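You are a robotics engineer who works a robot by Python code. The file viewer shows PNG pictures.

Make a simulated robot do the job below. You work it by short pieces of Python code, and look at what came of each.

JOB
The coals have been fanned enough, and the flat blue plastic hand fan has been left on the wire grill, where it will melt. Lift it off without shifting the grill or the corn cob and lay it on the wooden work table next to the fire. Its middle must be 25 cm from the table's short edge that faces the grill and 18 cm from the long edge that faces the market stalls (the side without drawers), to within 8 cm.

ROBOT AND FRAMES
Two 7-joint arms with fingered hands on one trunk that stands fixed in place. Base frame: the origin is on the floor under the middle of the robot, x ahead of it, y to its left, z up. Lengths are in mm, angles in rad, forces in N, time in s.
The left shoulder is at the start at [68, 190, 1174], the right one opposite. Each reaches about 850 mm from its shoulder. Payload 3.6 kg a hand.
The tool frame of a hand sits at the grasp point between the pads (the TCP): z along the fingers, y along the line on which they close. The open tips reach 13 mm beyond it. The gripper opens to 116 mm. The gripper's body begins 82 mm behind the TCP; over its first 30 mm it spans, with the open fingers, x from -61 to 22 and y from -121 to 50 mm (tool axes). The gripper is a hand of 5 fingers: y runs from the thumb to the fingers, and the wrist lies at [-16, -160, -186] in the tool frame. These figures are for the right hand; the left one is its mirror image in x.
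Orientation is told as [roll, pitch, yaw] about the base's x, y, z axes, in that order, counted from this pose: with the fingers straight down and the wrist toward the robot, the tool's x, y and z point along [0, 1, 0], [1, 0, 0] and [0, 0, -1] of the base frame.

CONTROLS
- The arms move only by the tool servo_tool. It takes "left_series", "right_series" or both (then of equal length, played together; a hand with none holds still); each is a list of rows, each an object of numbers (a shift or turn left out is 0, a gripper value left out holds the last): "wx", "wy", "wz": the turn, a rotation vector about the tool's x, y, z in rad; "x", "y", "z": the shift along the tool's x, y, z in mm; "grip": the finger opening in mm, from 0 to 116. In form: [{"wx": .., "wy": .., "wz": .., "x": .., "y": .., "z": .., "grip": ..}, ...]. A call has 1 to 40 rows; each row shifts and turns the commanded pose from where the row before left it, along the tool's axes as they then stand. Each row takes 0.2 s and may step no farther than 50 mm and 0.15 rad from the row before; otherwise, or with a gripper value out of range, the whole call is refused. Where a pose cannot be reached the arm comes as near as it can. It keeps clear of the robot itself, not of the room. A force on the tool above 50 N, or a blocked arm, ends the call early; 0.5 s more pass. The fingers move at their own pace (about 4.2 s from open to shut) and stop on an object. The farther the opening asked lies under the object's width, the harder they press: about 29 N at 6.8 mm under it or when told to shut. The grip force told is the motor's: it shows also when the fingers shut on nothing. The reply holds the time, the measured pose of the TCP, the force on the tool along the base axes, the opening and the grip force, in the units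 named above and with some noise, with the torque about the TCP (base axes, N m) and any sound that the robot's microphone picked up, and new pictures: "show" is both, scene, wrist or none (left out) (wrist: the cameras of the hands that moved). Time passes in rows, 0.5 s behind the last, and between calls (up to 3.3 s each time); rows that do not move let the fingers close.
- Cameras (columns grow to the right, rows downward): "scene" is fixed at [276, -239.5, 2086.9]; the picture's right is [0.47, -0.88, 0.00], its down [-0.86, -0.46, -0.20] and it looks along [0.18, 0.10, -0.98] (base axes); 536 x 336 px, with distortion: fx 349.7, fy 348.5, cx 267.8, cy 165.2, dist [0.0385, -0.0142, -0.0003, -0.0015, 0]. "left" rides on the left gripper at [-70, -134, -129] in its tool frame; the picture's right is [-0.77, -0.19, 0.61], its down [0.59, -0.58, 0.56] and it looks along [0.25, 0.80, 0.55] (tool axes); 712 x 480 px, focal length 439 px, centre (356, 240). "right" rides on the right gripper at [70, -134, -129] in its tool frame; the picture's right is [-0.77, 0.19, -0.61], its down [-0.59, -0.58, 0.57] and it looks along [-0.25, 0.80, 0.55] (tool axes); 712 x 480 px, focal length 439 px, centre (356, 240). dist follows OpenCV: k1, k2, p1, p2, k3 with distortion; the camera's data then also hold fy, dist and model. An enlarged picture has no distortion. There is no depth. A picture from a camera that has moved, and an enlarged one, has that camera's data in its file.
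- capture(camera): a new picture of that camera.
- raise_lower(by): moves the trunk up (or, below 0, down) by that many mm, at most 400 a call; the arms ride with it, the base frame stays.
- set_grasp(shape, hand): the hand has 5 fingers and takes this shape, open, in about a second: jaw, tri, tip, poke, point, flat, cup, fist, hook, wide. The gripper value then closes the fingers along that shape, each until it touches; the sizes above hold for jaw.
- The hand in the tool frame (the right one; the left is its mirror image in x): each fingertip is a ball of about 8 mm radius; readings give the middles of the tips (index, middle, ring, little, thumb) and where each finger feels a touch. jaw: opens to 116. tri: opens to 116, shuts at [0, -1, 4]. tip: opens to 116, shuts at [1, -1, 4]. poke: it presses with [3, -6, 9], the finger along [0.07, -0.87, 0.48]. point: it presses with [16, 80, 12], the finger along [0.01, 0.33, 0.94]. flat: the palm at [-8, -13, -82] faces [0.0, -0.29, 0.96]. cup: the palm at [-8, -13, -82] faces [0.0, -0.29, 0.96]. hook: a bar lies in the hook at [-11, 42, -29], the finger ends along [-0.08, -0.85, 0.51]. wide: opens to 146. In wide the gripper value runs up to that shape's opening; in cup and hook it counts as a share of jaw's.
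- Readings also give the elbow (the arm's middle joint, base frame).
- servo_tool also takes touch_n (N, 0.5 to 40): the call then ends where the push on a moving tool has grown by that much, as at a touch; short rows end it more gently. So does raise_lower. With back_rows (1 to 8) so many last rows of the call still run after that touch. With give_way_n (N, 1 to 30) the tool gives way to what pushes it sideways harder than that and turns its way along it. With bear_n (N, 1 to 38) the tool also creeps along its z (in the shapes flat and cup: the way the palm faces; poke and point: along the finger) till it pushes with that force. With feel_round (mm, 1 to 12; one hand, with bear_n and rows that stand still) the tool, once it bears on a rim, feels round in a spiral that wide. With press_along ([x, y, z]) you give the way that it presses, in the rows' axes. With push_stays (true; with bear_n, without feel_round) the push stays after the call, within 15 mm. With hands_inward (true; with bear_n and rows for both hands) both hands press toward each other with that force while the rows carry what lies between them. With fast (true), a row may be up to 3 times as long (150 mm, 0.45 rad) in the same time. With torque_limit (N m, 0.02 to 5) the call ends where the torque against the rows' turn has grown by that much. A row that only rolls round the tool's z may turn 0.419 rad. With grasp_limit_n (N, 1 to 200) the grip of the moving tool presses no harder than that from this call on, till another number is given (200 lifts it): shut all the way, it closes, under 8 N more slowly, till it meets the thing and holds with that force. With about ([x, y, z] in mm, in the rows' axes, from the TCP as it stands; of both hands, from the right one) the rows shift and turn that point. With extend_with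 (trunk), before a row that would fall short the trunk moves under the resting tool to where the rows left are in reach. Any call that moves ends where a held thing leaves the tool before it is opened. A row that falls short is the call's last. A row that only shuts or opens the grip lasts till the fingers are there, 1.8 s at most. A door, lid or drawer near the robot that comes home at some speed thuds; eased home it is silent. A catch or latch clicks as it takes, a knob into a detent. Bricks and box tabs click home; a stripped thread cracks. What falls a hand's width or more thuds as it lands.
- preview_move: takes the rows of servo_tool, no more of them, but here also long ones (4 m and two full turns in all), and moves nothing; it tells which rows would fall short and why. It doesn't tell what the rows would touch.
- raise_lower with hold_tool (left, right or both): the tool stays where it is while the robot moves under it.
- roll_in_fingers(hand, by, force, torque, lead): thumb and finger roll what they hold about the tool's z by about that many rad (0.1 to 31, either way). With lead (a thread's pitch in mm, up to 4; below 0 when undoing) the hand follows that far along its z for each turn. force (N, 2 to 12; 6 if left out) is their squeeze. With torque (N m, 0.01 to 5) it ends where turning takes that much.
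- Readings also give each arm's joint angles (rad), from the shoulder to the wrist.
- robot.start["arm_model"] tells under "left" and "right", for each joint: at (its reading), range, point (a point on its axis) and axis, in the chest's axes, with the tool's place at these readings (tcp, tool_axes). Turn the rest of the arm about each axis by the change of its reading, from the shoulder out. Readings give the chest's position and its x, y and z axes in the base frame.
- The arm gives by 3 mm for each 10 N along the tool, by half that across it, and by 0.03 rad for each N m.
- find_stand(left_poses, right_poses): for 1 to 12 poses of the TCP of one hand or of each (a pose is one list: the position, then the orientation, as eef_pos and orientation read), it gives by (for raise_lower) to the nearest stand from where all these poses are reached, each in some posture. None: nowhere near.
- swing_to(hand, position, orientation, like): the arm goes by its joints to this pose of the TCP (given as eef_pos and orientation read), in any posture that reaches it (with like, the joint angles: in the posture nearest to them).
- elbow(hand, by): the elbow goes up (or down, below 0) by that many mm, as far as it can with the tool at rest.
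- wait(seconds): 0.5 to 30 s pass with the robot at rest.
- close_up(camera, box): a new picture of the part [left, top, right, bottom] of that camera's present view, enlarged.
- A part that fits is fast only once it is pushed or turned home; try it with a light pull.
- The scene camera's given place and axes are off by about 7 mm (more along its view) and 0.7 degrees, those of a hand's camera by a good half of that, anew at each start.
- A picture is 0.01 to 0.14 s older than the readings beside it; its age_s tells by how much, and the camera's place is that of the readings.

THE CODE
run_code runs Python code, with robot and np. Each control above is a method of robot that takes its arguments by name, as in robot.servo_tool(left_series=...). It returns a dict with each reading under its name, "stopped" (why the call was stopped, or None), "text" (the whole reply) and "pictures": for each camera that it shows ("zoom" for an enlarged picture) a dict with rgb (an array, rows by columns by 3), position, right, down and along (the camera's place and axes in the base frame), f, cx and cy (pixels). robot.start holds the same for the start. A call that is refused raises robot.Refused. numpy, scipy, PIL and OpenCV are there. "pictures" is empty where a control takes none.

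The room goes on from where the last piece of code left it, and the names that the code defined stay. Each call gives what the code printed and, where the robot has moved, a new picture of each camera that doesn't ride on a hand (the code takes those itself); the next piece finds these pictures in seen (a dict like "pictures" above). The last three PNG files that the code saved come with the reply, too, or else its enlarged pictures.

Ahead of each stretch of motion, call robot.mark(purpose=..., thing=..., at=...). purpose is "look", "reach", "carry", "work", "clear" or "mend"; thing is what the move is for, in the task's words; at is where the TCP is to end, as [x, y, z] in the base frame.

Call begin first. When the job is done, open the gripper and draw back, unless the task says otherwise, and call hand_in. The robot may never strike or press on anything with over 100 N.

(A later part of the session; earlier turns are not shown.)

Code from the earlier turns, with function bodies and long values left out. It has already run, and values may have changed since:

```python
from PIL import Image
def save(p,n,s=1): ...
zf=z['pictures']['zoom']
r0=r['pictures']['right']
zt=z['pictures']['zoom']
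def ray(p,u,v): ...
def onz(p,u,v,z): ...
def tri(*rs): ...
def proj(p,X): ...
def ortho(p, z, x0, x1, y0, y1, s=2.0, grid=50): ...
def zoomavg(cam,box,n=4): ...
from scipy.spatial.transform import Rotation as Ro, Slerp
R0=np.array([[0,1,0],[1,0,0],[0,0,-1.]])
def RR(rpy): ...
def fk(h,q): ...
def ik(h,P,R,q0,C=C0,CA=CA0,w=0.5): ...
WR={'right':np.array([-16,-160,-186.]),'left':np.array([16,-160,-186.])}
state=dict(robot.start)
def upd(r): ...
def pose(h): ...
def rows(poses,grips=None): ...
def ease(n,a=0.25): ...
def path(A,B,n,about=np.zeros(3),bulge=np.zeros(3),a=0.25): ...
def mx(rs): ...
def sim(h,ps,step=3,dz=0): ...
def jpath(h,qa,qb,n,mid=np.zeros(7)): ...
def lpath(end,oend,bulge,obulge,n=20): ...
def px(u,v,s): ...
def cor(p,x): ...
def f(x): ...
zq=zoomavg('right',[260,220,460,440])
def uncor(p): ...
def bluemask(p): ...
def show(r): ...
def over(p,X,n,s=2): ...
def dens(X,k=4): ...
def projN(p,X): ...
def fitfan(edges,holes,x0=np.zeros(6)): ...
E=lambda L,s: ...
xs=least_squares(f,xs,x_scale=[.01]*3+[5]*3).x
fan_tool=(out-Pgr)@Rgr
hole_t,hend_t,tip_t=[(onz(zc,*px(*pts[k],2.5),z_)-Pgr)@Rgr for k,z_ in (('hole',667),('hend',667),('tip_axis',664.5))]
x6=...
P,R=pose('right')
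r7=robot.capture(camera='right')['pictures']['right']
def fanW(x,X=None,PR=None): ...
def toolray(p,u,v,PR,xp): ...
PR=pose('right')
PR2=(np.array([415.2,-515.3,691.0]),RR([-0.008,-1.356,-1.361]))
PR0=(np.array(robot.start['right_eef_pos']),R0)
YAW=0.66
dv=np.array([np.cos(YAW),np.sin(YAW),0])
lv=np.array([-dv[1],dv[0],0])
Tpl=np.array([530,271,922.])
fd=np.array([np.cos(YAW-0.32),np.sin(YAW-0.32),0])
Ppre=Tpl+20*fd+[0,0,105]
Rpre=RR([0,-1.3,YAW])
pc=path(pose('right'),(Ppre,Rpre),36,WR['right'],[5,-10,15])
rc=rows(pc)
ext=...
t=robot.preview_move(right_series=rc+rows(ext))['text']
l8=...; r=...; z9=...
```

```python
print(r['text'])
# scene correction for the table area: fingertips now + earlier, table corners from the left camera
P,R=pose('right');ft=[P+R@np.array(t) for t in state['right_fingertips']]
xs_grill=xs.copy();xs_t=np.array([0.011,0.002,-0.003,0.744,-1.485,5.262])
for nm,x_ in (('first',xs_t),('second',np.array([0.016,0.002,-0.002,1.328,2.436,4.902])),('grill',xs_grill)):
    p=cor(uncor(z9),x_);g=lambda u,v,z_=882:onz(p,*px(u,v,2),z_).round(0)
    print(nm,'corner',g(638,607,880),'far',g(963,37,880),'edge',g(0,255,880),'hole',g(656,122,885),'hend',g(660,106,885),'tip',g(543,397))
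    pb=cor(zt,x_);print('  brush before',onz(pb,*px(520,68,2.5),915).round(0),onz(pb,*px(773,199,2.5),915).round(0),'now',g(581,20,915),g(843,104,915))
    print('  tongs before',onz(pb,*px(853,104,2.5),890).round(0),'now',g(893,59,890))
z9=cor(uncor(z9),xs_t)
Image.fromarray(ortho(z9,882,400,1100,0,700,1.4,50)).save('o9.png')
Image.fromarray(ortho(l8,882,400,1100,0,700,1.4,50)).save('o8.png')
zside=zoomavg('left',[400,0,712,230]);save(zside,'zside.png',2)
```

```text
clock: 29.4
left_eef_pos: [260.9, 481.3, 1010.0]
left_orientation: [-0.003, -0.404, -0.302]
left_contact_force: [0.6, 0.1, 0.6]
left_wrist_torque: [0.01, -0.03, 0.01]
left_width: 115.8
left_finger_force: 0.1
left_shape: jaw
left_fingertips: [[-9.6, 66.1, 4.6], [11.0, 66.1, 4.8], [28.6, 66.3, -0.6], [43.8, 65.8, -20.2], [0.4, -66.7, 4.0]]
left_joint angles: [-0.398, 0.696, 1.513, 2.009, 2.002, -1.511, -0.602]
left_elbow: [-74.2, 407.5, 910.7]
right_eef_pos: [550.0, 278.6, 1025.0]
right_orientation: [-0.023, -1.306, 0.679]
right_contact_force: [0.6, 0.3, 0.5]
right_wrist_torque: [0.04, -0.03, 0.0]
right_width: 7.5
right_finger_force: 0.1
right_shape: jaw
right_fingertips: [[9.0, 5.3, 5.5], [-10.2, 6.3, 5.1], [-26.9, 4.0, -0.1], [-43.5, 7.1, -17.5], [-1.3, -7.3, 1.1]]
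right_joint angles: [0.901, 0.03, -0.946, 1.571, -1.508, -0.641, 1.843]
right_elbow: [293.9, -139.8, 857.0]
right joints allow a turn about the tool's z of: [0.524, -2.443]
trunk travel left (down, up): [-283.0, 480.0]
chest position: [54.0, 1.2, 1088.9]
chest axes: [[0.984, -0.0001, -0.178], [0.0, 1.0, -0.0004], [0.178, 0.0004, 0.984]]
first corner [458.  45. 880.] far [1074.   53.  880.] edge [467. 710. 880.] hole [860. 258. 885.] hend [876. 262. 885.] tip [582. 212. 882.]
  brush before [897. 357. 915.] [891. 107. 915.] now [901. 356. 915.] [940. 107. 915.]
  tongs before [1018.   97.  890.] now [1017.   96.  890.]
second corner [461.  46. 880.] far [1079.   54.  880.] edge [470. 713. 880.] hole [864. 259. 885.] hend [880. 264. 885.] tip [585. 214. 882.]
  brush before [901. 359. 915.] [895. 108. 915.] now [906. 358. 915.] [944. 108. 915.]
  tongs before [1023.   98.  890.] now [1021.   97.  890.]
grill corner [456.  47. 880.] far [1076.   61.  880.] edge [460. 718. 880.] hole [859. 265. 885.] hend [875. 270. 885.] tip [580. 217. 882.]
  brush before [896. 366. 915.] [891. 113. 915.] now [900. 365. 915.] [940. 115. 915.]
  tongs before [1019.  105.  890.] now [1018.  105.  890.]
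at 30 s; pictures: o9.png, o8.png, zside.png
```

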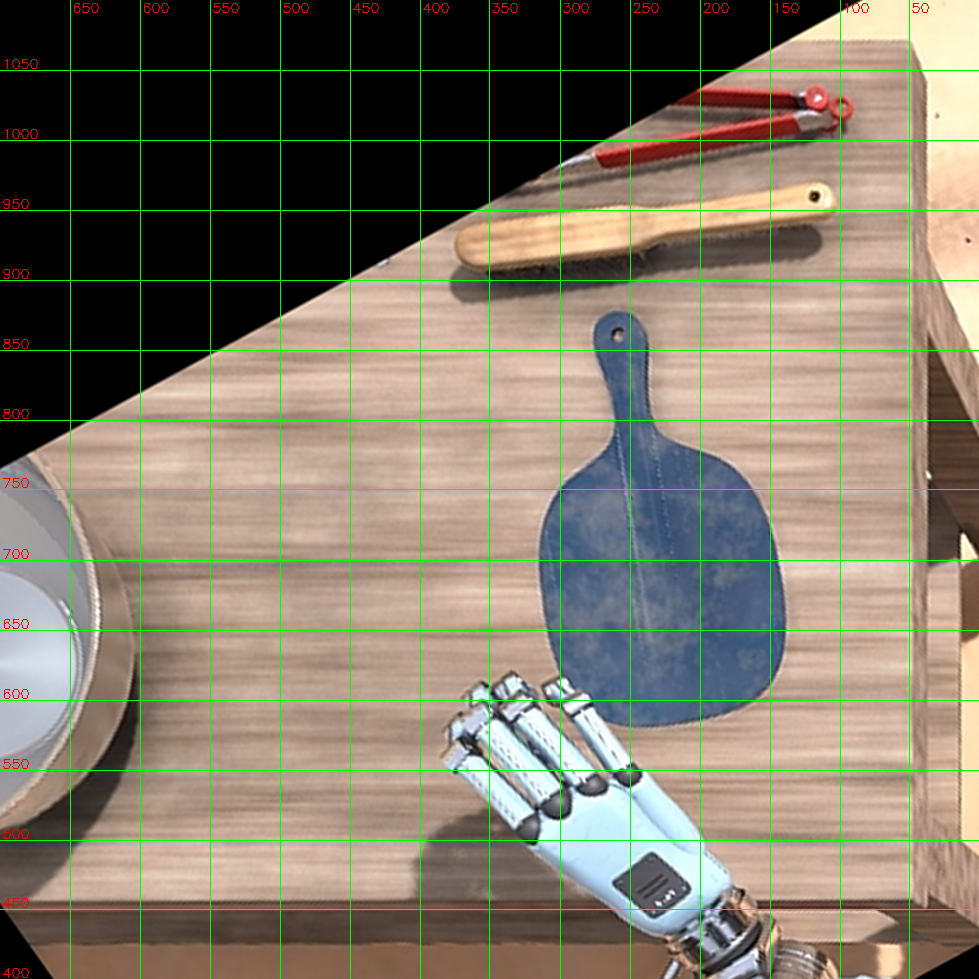

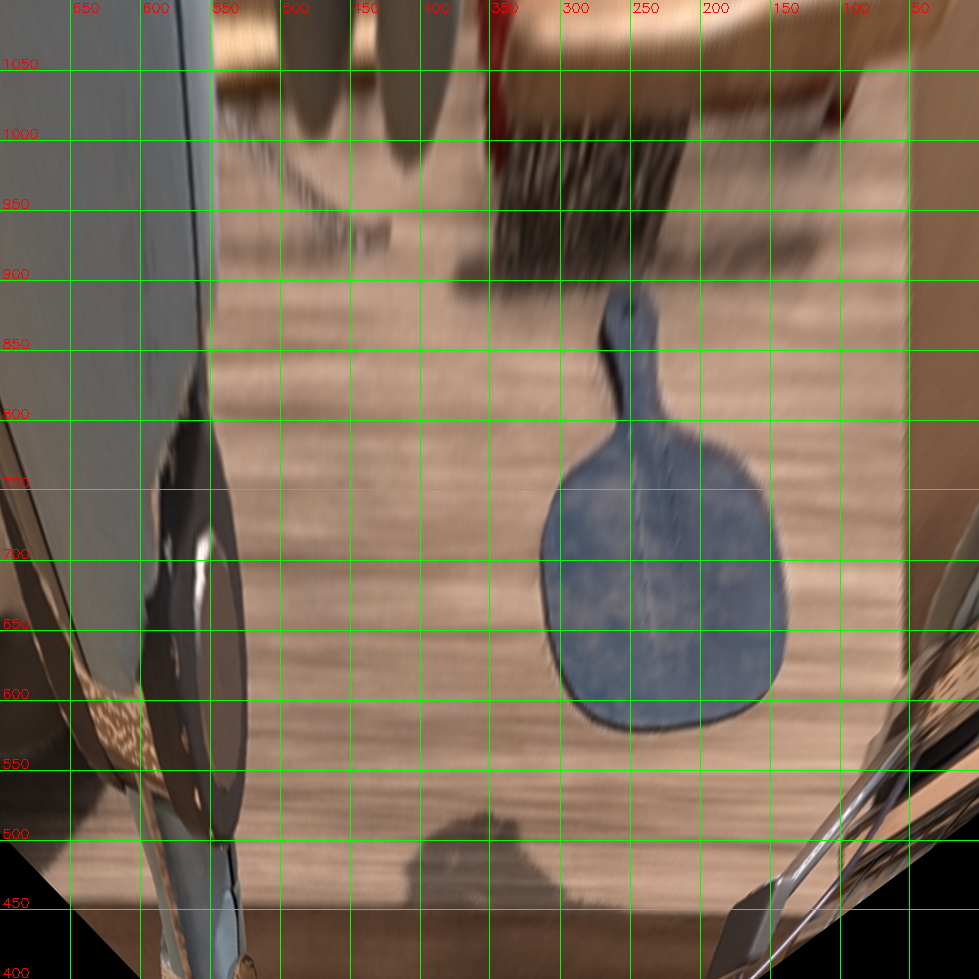

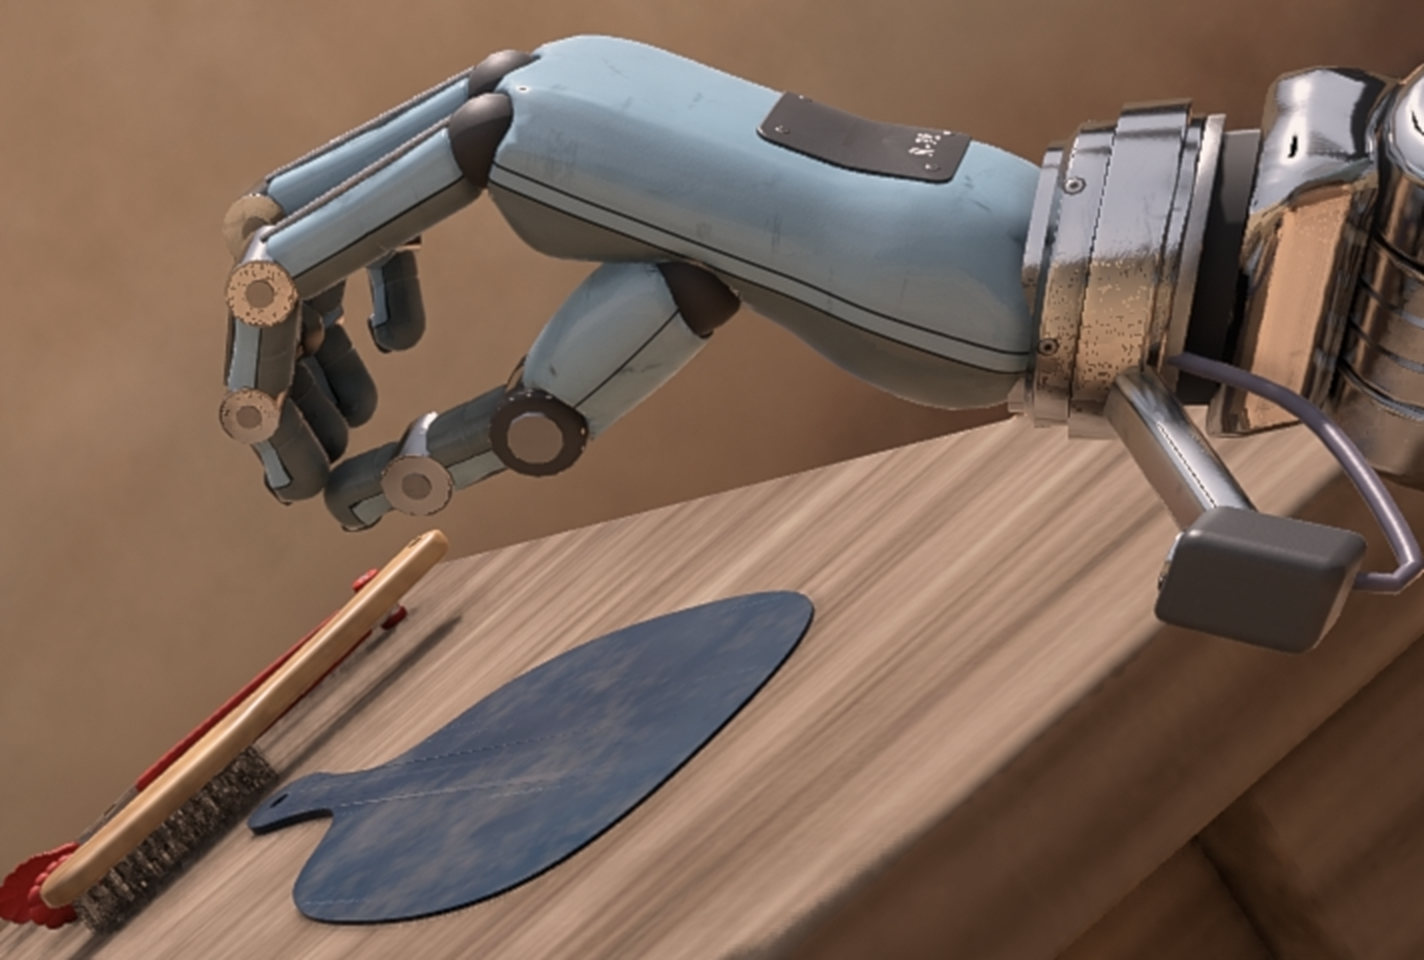

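```python
Rm=RR([0,-0.3,0.62]);Pm=np.array([692,237,908.]);sh=np.array([-80,63,0.])
pm=path(pose('right'),(Pm,Rm),13,bulge=[10,-3,25],a=0.3);rm=rows(pm);print(mx(rm))
for Pi,Ri in pm[::2]: print(Pi.round(0),(Pi+Ri@WR['right']).round(0),(Pi+Ri@np.array([70,-134,-129])).round(0))
ext=[pm[-1],(Pm-[0,0,16],Rm),(Pm-[0,0,16]+sh,Rm),(Pm+sh+[-90,-110,140],Rm)]
t=robot.preview_move(right_series=rm+rows(ext))['text'];print(t)
if t.startswith('every'):
    robot.mark(purpose='mend',thing='blue plastic hand fan',at=[692,237,895])
    r=upd(robot.servo_tool(right_series=rm));show(r)
    if r['stopped'] is None:
        P,R=pose('right')
        r=upd(robot.servo_tool(right_series=rows([(P-[0,0,2.*i],R) for i in range(11)]),touch_n=2.5));show(r)
    save(zoomavg('left',[380,40,712,270]),'zside.png',2)
```

```text
(np.float64(22.70219251746517), np.float64(0.1106071942164912))
[ 550.  279. 1025.] [385. 130. 919.] [381. 236. 929.]
[ 560.  276. 1024.] [390. 124. 931.] [387. 230. 937.]
[ 589.  267. 1016.] [408. 110. 963.] [406. 216. 959.]
[623. 257. 998.] [436.  98. 998.] [433. 202. 981.]
[653. 248. 970.] [ 470.   94. 1024.] [463. 196. 994.]
[678. 241. 934.] [ 507.   98. 1037.] [495. 195. 996.]
[691. 237. 911.] [ 529.  102. 1038.] [514. 197. 992.]
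every row is in reach
right fingertips at the last pose, as now bent (base frame): [[517.0, 197.0, 1047.0], [529.0, 183.0, 1047.0], [540.0, 170.0, 1051.0], [548.0, 155.0, 1068.0], [513.0, 184.0, 1046.0]]
stopped None
clock: 33.4
right_eef_pos: [690.8, 235.9, 910.4]
right_orientation: [0.001, -0.299, 0.624]
right_contact_force: [-0.5, 0.5, 0.1]
right_wrist_torque: [0.01, -0.02, 0.03]
right_width: 5.5
right_finger_force: 22.5
right_shape: jaw
right_fingertips: [[9.5, 3.0, 3.6], [-9.8, 3.4, 4.2], [-26.9, 4.0, -0.1], [-43.5, 7.1, -17.5], [0.1, -16.0, 1.6]]
right_joint angles: [1.475, 0.253, -1.047, 1.213, 0.461, -0.763, 0.859]
right_elbow: [395.2, -156.1, 1021.4]
right joints allow a turn about the tool's z of: [0.873, -0.175]
trunk travel left (down, up): [-283.0, 480.0]
chest position: [53.9, 1.3, 1089.6]
chest axes: [[0.9841, -0.0001, -0.1774], [0.0, 1.0, -0.0004], [0.1774, 0.0004, 0.9841]]
stopped stopped in row 9 (right hand): the force on the tool changed by as much as was asked; the commanded pose now lies on the row's line, as far along as the tool got
clock: 35.7
right_eef_pos: [690.5, 238.4, 895.0]
right_orientation: [0.001, -0.299, 0.624]
right_contact_force: [0.1, -0.6, -0.2]
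right_wrist_torque: [-0.01, 0.03, -0.02]
right_width: 3.9
right_finger_force: 29.1
right_shape: jaw
right_fingertips: [[7.4, 0.2, 2.9], [-8.3, 1.3, 3.0], [-26.9, 4.0, -0.1], [-43.5, 7.1, -17.5], [-0.7, -6.7, -1.4]]
right_joint angles: [1.45, 0.237, -1.051, 1.197, 0.429, -0.745, 0.866]
right_elbow: [395.5, -150.0, 1009.7]
right joints allow a turn about the tool's z of: [0.873, -0.175]
trunk travel left (down, up): [-283.0, 479.0]
chest position: [53.9, 1.3, 1089.5]
chest axes: [[0.9841, -0.0001, -0.1774], [0.0, 1.0, -0.0004], [0.1774, 0.0004, 0.9841]]
stopped in row 9 (right hand): the force on the tool changed by as much as was asked; the commanded pose now lies on the row's line, as far along as the tool got
at 36 s; pictures: scene, zside.png
```

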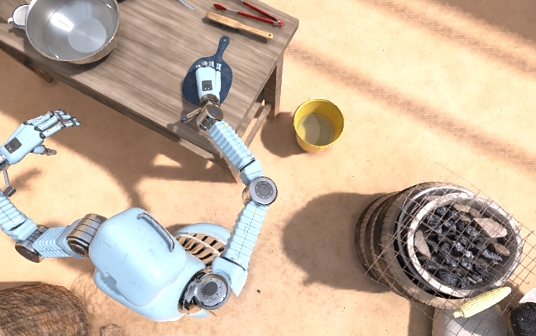

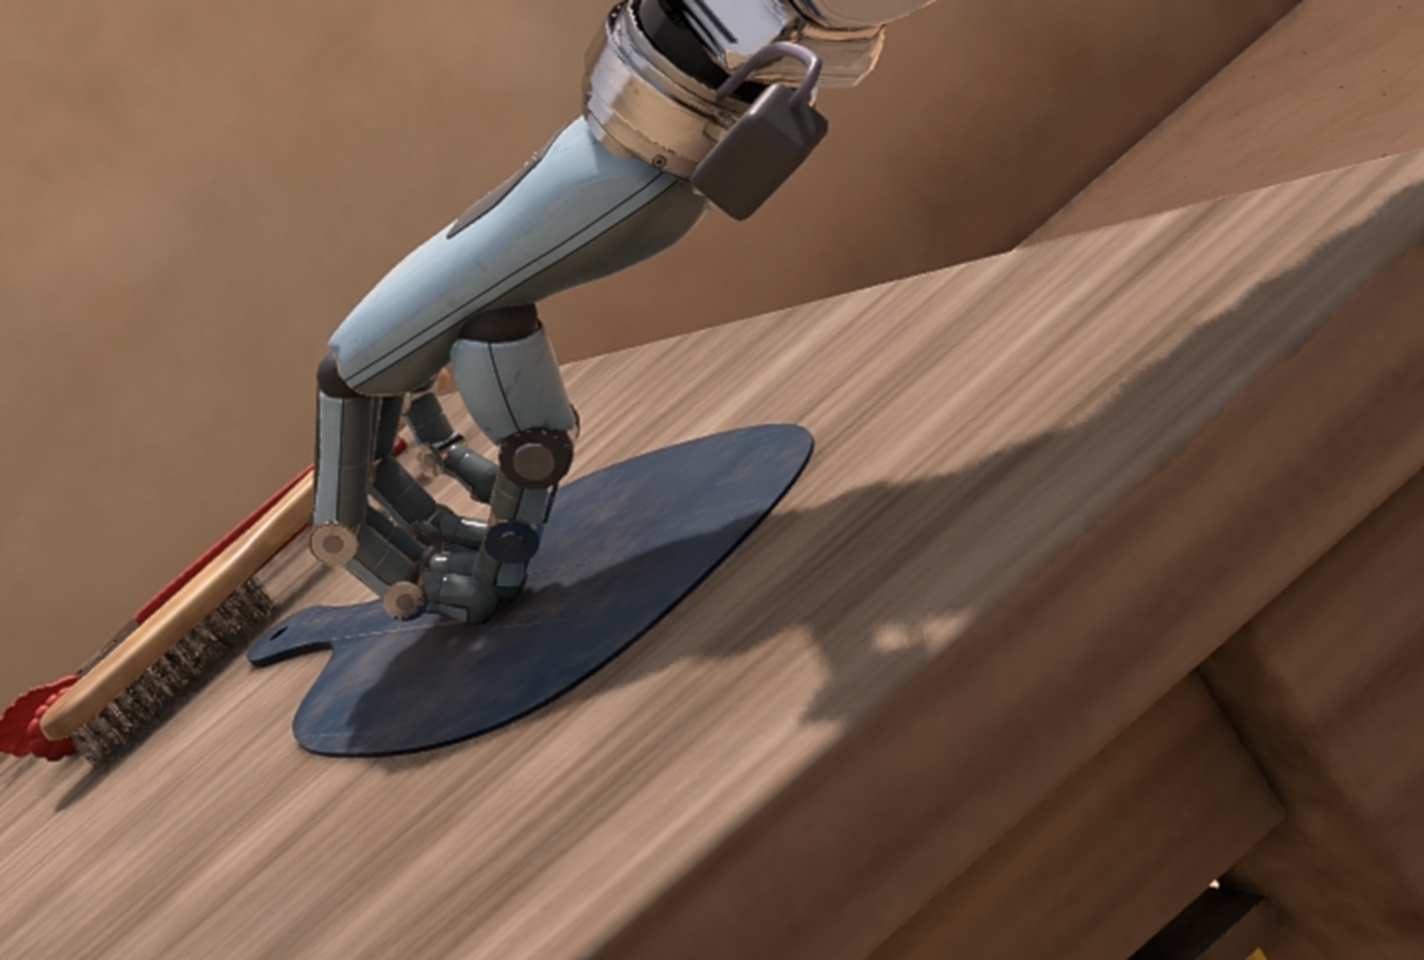

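```python
P,R=pose('right')
rd=[dict() for _ in range(4)]+rows(path((P,R),(P+sh,R),14,a=0.3))
robot.mark(purpose='mend',thing='blue plastic hand fan',at=(P+sh).tolist())
r=upd(robot.servo_tool(right_series=rd,bear_n=4,press_along=(R.T@np.array([0,0,-1.])).tolist()));show(r)
z10=cor(zoomavg('scene',[80,10,310,170]),xs_t);Image.fromarray(ortho(z10,882,400,1100,0,700,1.4,50)).save('o9.png')
l10=robot.capture(camera='left')['pictures']['left'];Image.fromarray(ortho(l10,882,400,1100,0,700,1.4,50)).save('o8.png');save(l10,'l10.png',1.6)
```

```text
stopped None
clock: 39.8
right_eef_pos: [609.8, 300.5, 895.2]
right_orientation: [0.004, -0.298, 0.622]
right_contact_force: [1.1, 0.1, 4.0]
right_wrist_torque: [0.07, 0.02, -0.03]
right_width: 0.0
right_finger_force: 28.9
right_shape: jaw
right_fingertips: [[9.4, 4.4, 5.1], [-11.4, 4.8, 5.1], [-26.9, 4.0, -0.1], [-43.5, 7.1, -17.5], [-1.4, -3.1, -0.1]]
right_touch: [[9.5, 0.0, 8.7], -, -, -, -]
right_joint angles: [1.414, 0.093, -1.051, 1.339, 0.239, -0.974, 1.007]
right_elbow: [377.0, -112.5, 990.0]
right joints allow a turn about the tool's z of: [0.698, -0.524]
trunk travel left (down, up): [-283.0, 479.0]
chest position: [53.5, 1.1, 1089.6]
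chest axes: [[0.9842, -0.0002, -0.177], [0.0002, 1.0, -0.0003], [0.177, 0.0002, 0.9842]]
at 40 s; pictures: scene, o9.png, o8.png, l10.png
```

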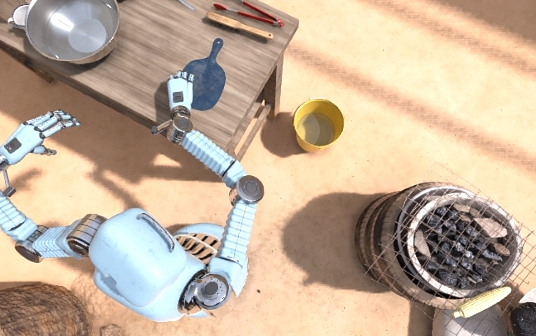

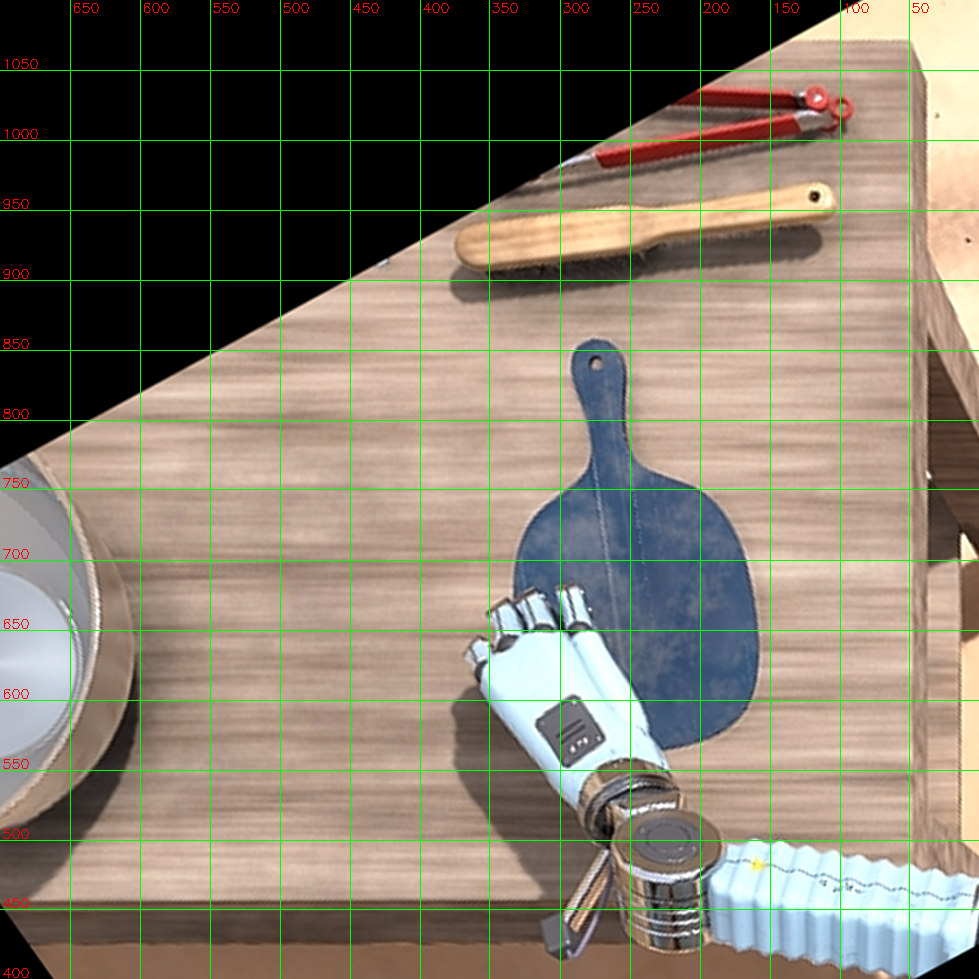

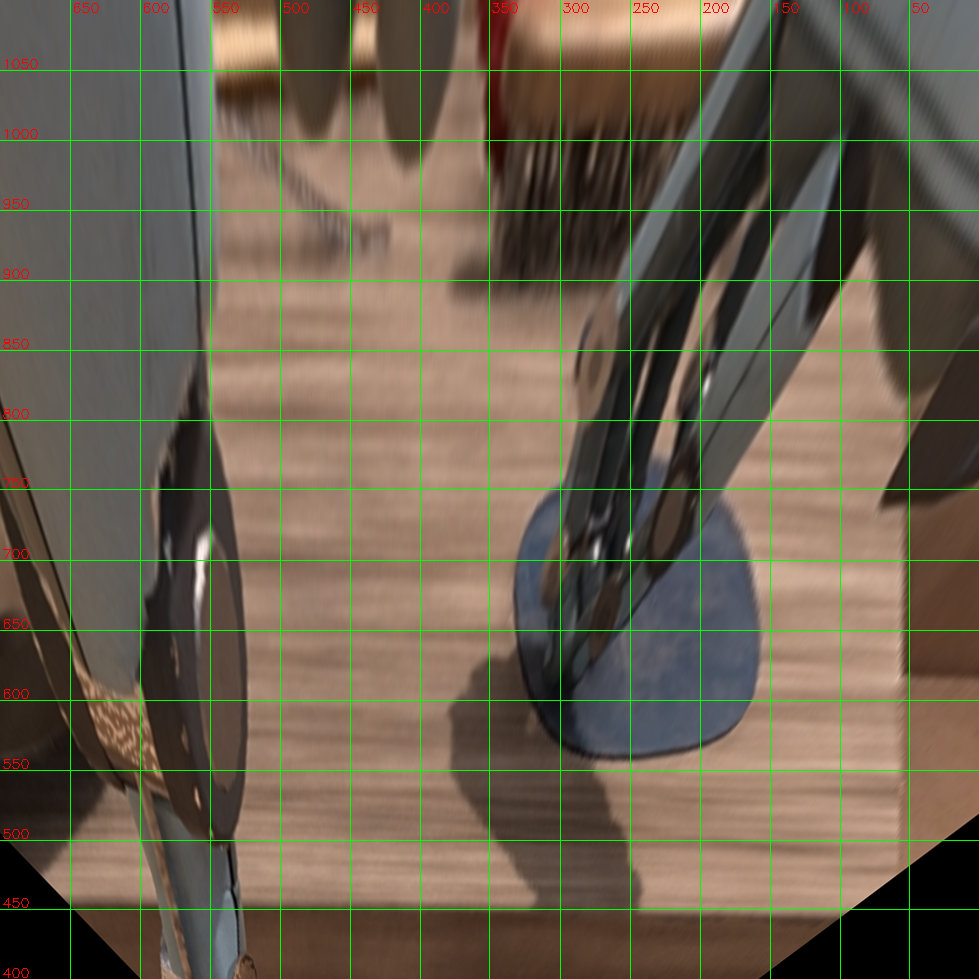

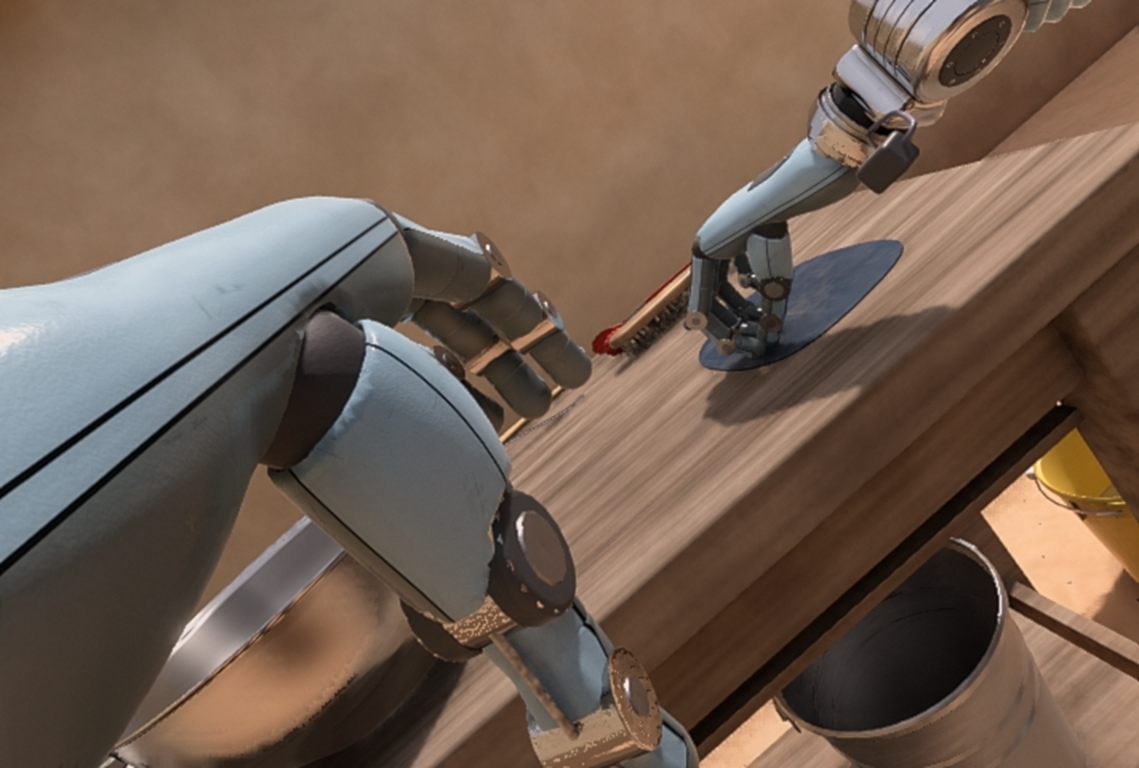

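```python
Rm=RR([0,-0.04,0.62]);Pm=np.array([650,274,899.])
pm=path(pose('right'),(Pm,Rm),7,bulge=[0,0,12],a=0.25);rm=rows(pm,[24]*8);print(mx(rm))
sh=np.array([-63,47,0.])
ext=[pm[-1],(Pm-[0,0,6],Rm),(Pm-[0,0,6]+sh,Rm)]
t=robot.preview_move(right_series=rm+rows(ext))['text'];print(t)
if t.startswith('every'):
    robot.mark(purpose='mend',thing='blue plastic hand fan',at=[650,274,895])
    r=upd(robot.servo_tool(right_series=rm));show(r)
    P,R=pose('right')
    r=upd(robot.servo_tool(right_series=[dict() for _ in range(5)],bear_n=6,press_along=(R.T@np.array([0,0,-1.])).tolist()));show(r)
    save(zoomavg('left',[380,60,680,280]),'zside.png',2)
```

```text
(np.float64(10.030261334541775), np.float64(0.048819091739297236))
every row is in reach
right fingertips at the last pose, as now bent (base frame): [[585.0, 332.0, 886.0], [598.0, 315.0, 886.0], [606.0, 301.0, 891.0], [618.0, 289.0, 908.0], [586.0, 318.0, 890.0]]
stopped None
clock: 41.6
right_eef_pos: [650.5, 273.5, 895.4]
right_orientation: [0.001, -0.035, 0.623]
right_contact_force: [-0.1, 0.6, -1.7]
right_wrist_torque: [0.01, 0.04, 0.02]
right_width: 25.5
right_finger_force: 0.0
right_shape: jaw
right_fingertips: [[9.0, 19.7, 4.8], [-9.4, 19.4, 3.9], [-27.2, 20.9, 0.0], [-44.6, 23.5, -16.9], [-0.4, -21.3, 4.1]]
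right_joint angles: [1.581, 0.07, -0.97, 1.016, 0.689, -0.998, 0.663]
right_elbow: [389.0, -89.3, 1041.9]
right joints allow a turn about the tool's z of: [0.524, -0.349]
trunk travel left (down, up): [-283.0, 479.0]
chest position: [54.0, 1.3, 1089.6]
chest axes: [[0.9841, -0.0001, -0.1775], [0.0001, 1.0, -0.0005], [0.1775, 0.0004, 0.9841]]
stopped None
clock: 43.1
right_eef_pos: [650.2, 273.9, 895.3]
right_orientation: [0.002, -0.045, 0.622]
right_contact_force: [0.6, -0.4, 6.9]
right_mean force: [-0.08, -0.33, 4.65]
right_wrist_torque: [0.07, -0.03, 0.01]
right_width: 25.9
right_finger_force: 0.1
right_shape: jaw
right_fingertips: [[8.6, 19.4, 3.5], [-9.4, 19.4, 3.9], [-27.2, 20.9, 0.0], [-44.6, 23.5, -16.9], [-0.4, -21.3, 4.1]]
right_touch: [[12.2, 17.4, 12.7], -, -, -, [-0.5, -20.8, 11.4]]
right_joint angles: [1.576, 0.068, -0.97, 1.018, 0.679, -0.99, 0.67]
right_elbow: [387.6, -90.8, 1039.7]
right joints allow a turn about the tool's z of: [0.524, -0.349]
trunk travel left (down, up): [-283.0, 479.0]
chest position: [52.1, -1.2, 1089.9]
chest axes: [[0.9843, -0.0001, -0.1767], [0.0001, 1.0, -0.0001], [0.1767, 0.0001, 0.9843]]
at 43 s; pictures: scene, zside.png
```

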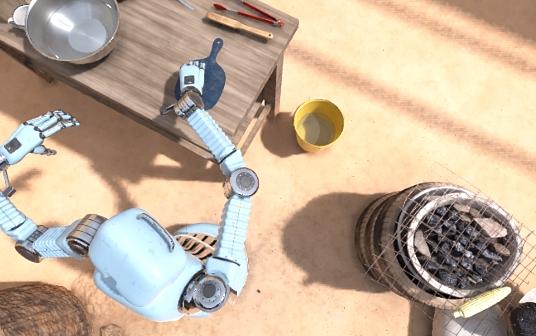

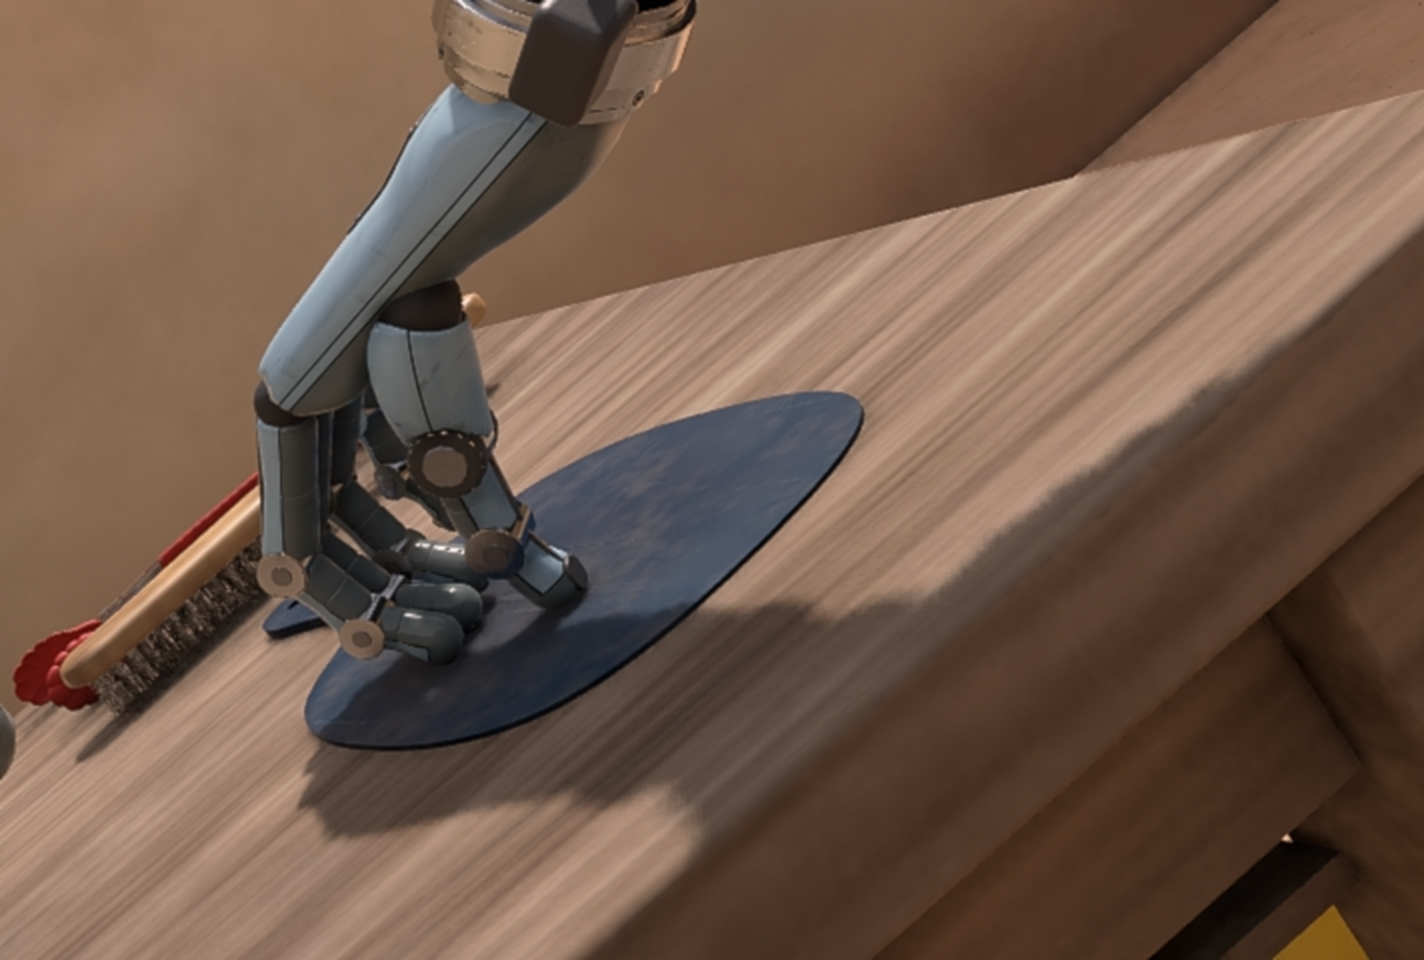

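```python
P,R=pose('right')
robot.mark(purpose='mend',thing='blue plastic hand fan',at=(P+sh).tolist())
r=upd(robot.servo_tool(right_series=rows(path((P,R),(P+sh,R),20,a=0.25)),bear_n=6,press_along=(R.T@np.array([0,0,-1.])).tolist()));show(r)
z10=cor(zoomavg('scene',[80,10,310,170]),xs_t);Image.fromarray(ortho(z10,882,400,1100,0,700,1.4,50)).save('o9.png')
l10=robot.capture(camera='left')['pictures']['left'];Image.fromarray(ortho(l10,882,400,1100,0,700,1.4,50)).save('o8.png')
```

```text
stopped None
clock: 47.4
right_eef_pos: [588.5, 320.3, 895.3]
right_orientation: [-0.001, -0.044, 0.619]
right_contact_force: [1.4, -0.7, 5.4]
right_wrist_torque: [0.09, 0.0, -0.02]
right_width: 24.2
right_finger_force: 1.1
right_shape: jaw
right_fingertips: [[8.2, 18.7, 4.4], [-10.0, 19.1, 3.3], [-27.2, 20.9, 0.0], [-44.6, 23.5, -16.9], [0.1, -20.0, 2.6]]
right_touch: [[11.4, 16.1, 13.4], -, -, -, [-0.1, -20.1, 10.9]]
right_joint angles: [1.576, -0.024, -0.998, 1.124, 0.559, -1.114, 0.838]
right_elbow: [374.4, -64.6, 1030.5]
right joints allow a turn about the tool's z of: [0.349, -0.698]
trunk travel left (down, up): [-283.0, 479.0]
chest position: [52.4, -1.1, 1089.8]
chest axes: [[0.9842, -0.0002, -0.177], [0.0002, 1.0, -0.0001], [0.177, 0.0001, 0.9842]]
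at 47 s; pictures: scene, o9.png, o8.png
```

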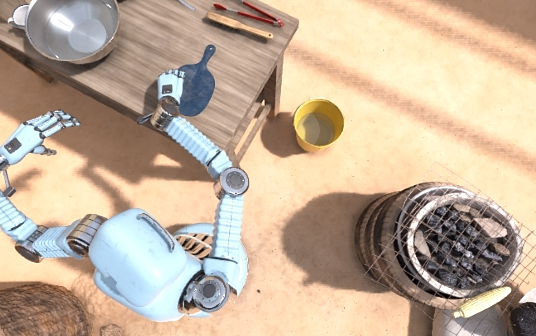

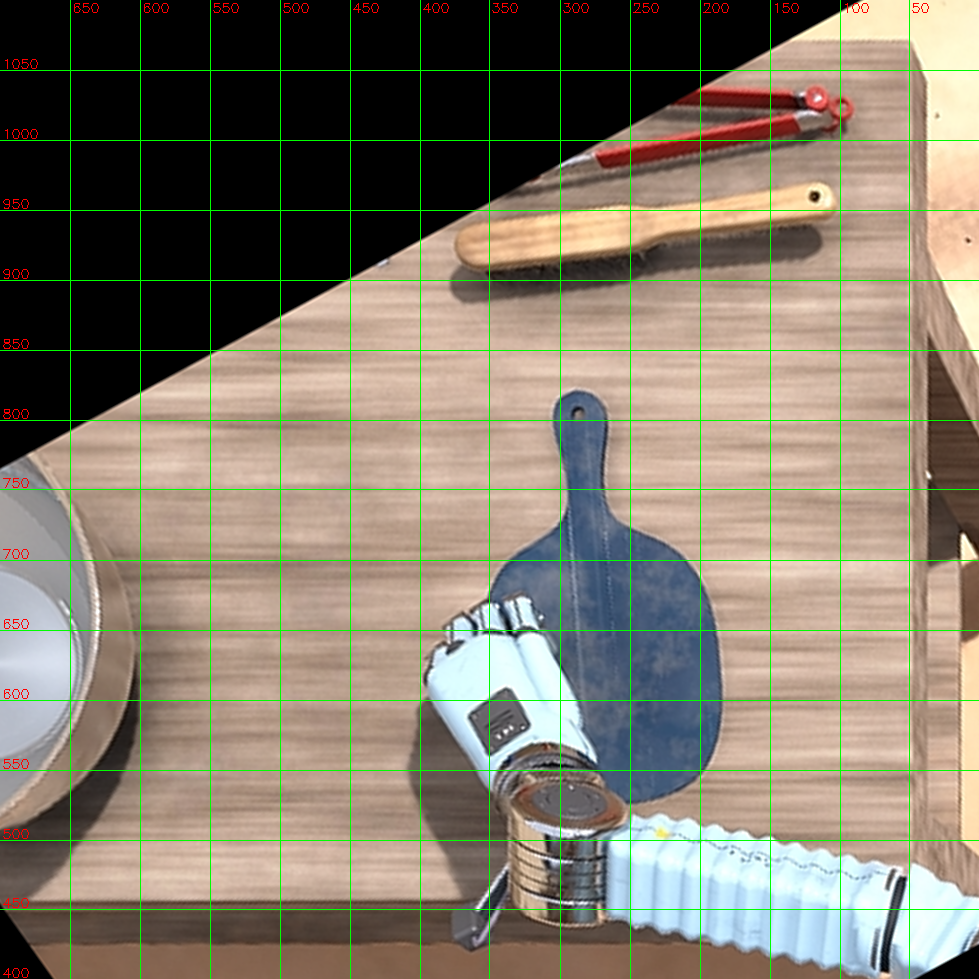

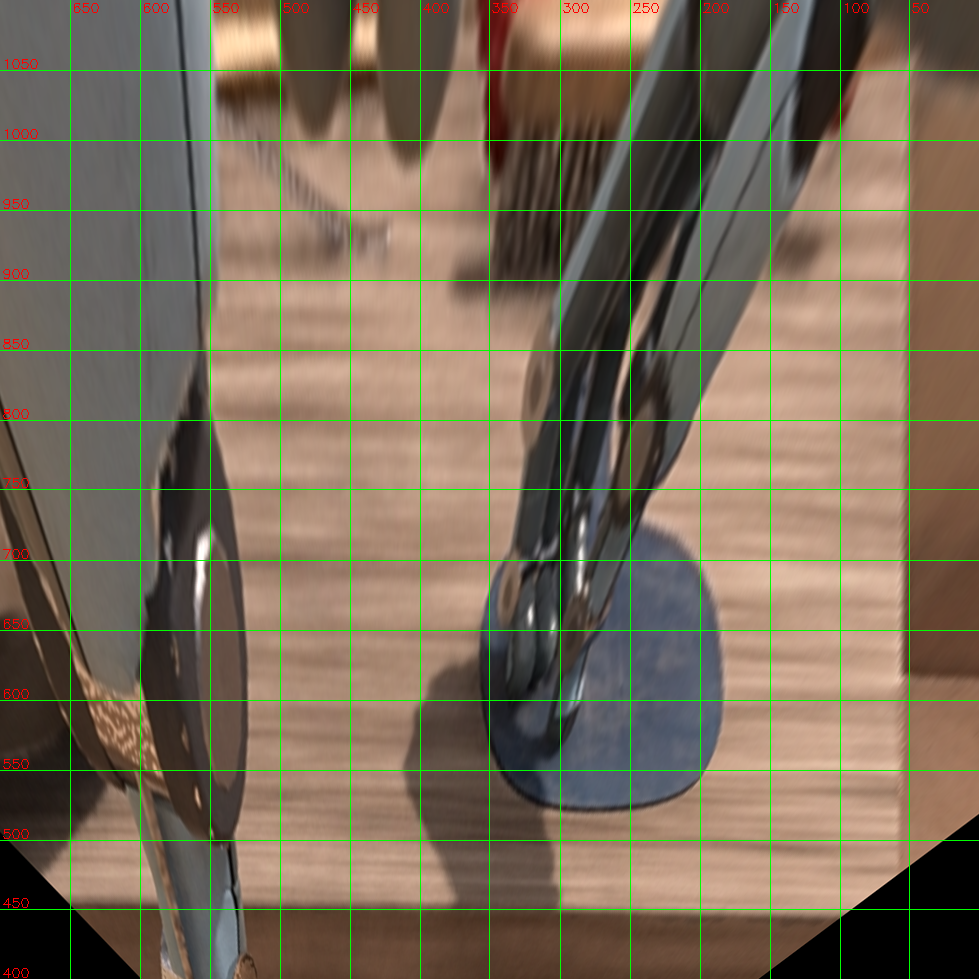

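```python
P,R=pose('right');Pe=np.array([520,110,1060.]);Re=RR([0,-0.4,0.55])
sl=Slerp([0,1],Ro.from_matrix([R,Re]));Pc=P+[0,0,110]
pe=[((1-t)**2*P+2*t*(1-t)*Pc+t*t*Pe,sl(t**1.5).as_matrix()) for t in np.clip(ease(15,0.3),0,1)]
re_=rows(pe,[None]*3+[116]*13);print(mx(re_))
t=robot.preview_move(right_series=re_)['text'];print(t)
if t.startswith('every'):
    robot.mark(purpose='clear',thing='blue plastic hand fan',at=Pe.tolist())
    r=upd(robot.servo_tool(right_series=re_));show(r)
    z11=cor(zoomavg('scene',[80,10,310,170]),xs_t);Image.fromarray(ortho(z11,882,400,1100,0,700,1.4,50)).save('o9.png')
    save(robot.capture(camera='left')['pictures']['left'],'l11.png',1.6)
    zg2=zoomavg('scene',[345,160,536,336])
    d=np.abs(zg2['rgb'].astype(int)-zf['rgb'].astype(int)).clip(0,80)*3
    Image.fromarray(np.hstack([zg2['rgb'],d.astype('uint8')])).resize((1608,498)).save('diff.png')
```

```text
(np.float64(35.20545426533406), np.float64(0.04561275268801002))
every row is in reach
right fingertips at the last pose, as now bent (base frame): [[531.0, 128.0, 1061.0], [540.0, 112.0, 1061.0], [549.0, 98.0, 1065.0], [554.0, 81.0, 1082.0], [504.0, 102.0, 1047.0]]
stopped None
clock: 50.8
right_eef_pos: [518.0, 110.4, 1056.0]
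right_orientation: [-0.004, -0.395, 0.55]
right_contact_force: [0.1, -0.1, -0.5]
right_wrist_torque: [0.01, -0.01, 0.02]
right_width: 115.7
right_finger_force: 0.1
right_shape: jaw
right_fingertips: [[8.8, 65.5, 4.1], [-9.4, 65.7, 4.4], [-27.0, 66.4, -0.6], [-42.2, 63.4, -17.1], [0.2, -67.9, 3.9]]
right_joint angles: [1.384, 0.604, -0.752, 2.276, 0.48, -1.525, 1.044]
right_elbow: [392.7, -269.9, 1031.9]
right joints allow a turn about the tool's z of: [0.524, -2.443]
trunk travel left (down, up): [-283.0, 479.0]
chest position: [52.5, -1.0, 1090.3]
chest axes: [[0.9842, 0.0, -0.1768], [0.0, 1.0, -0.0003], [0.1768, 0.0003, 0.9842]]
at 51 s; pictures: scene, o9.png, l11.png, diff.png
```

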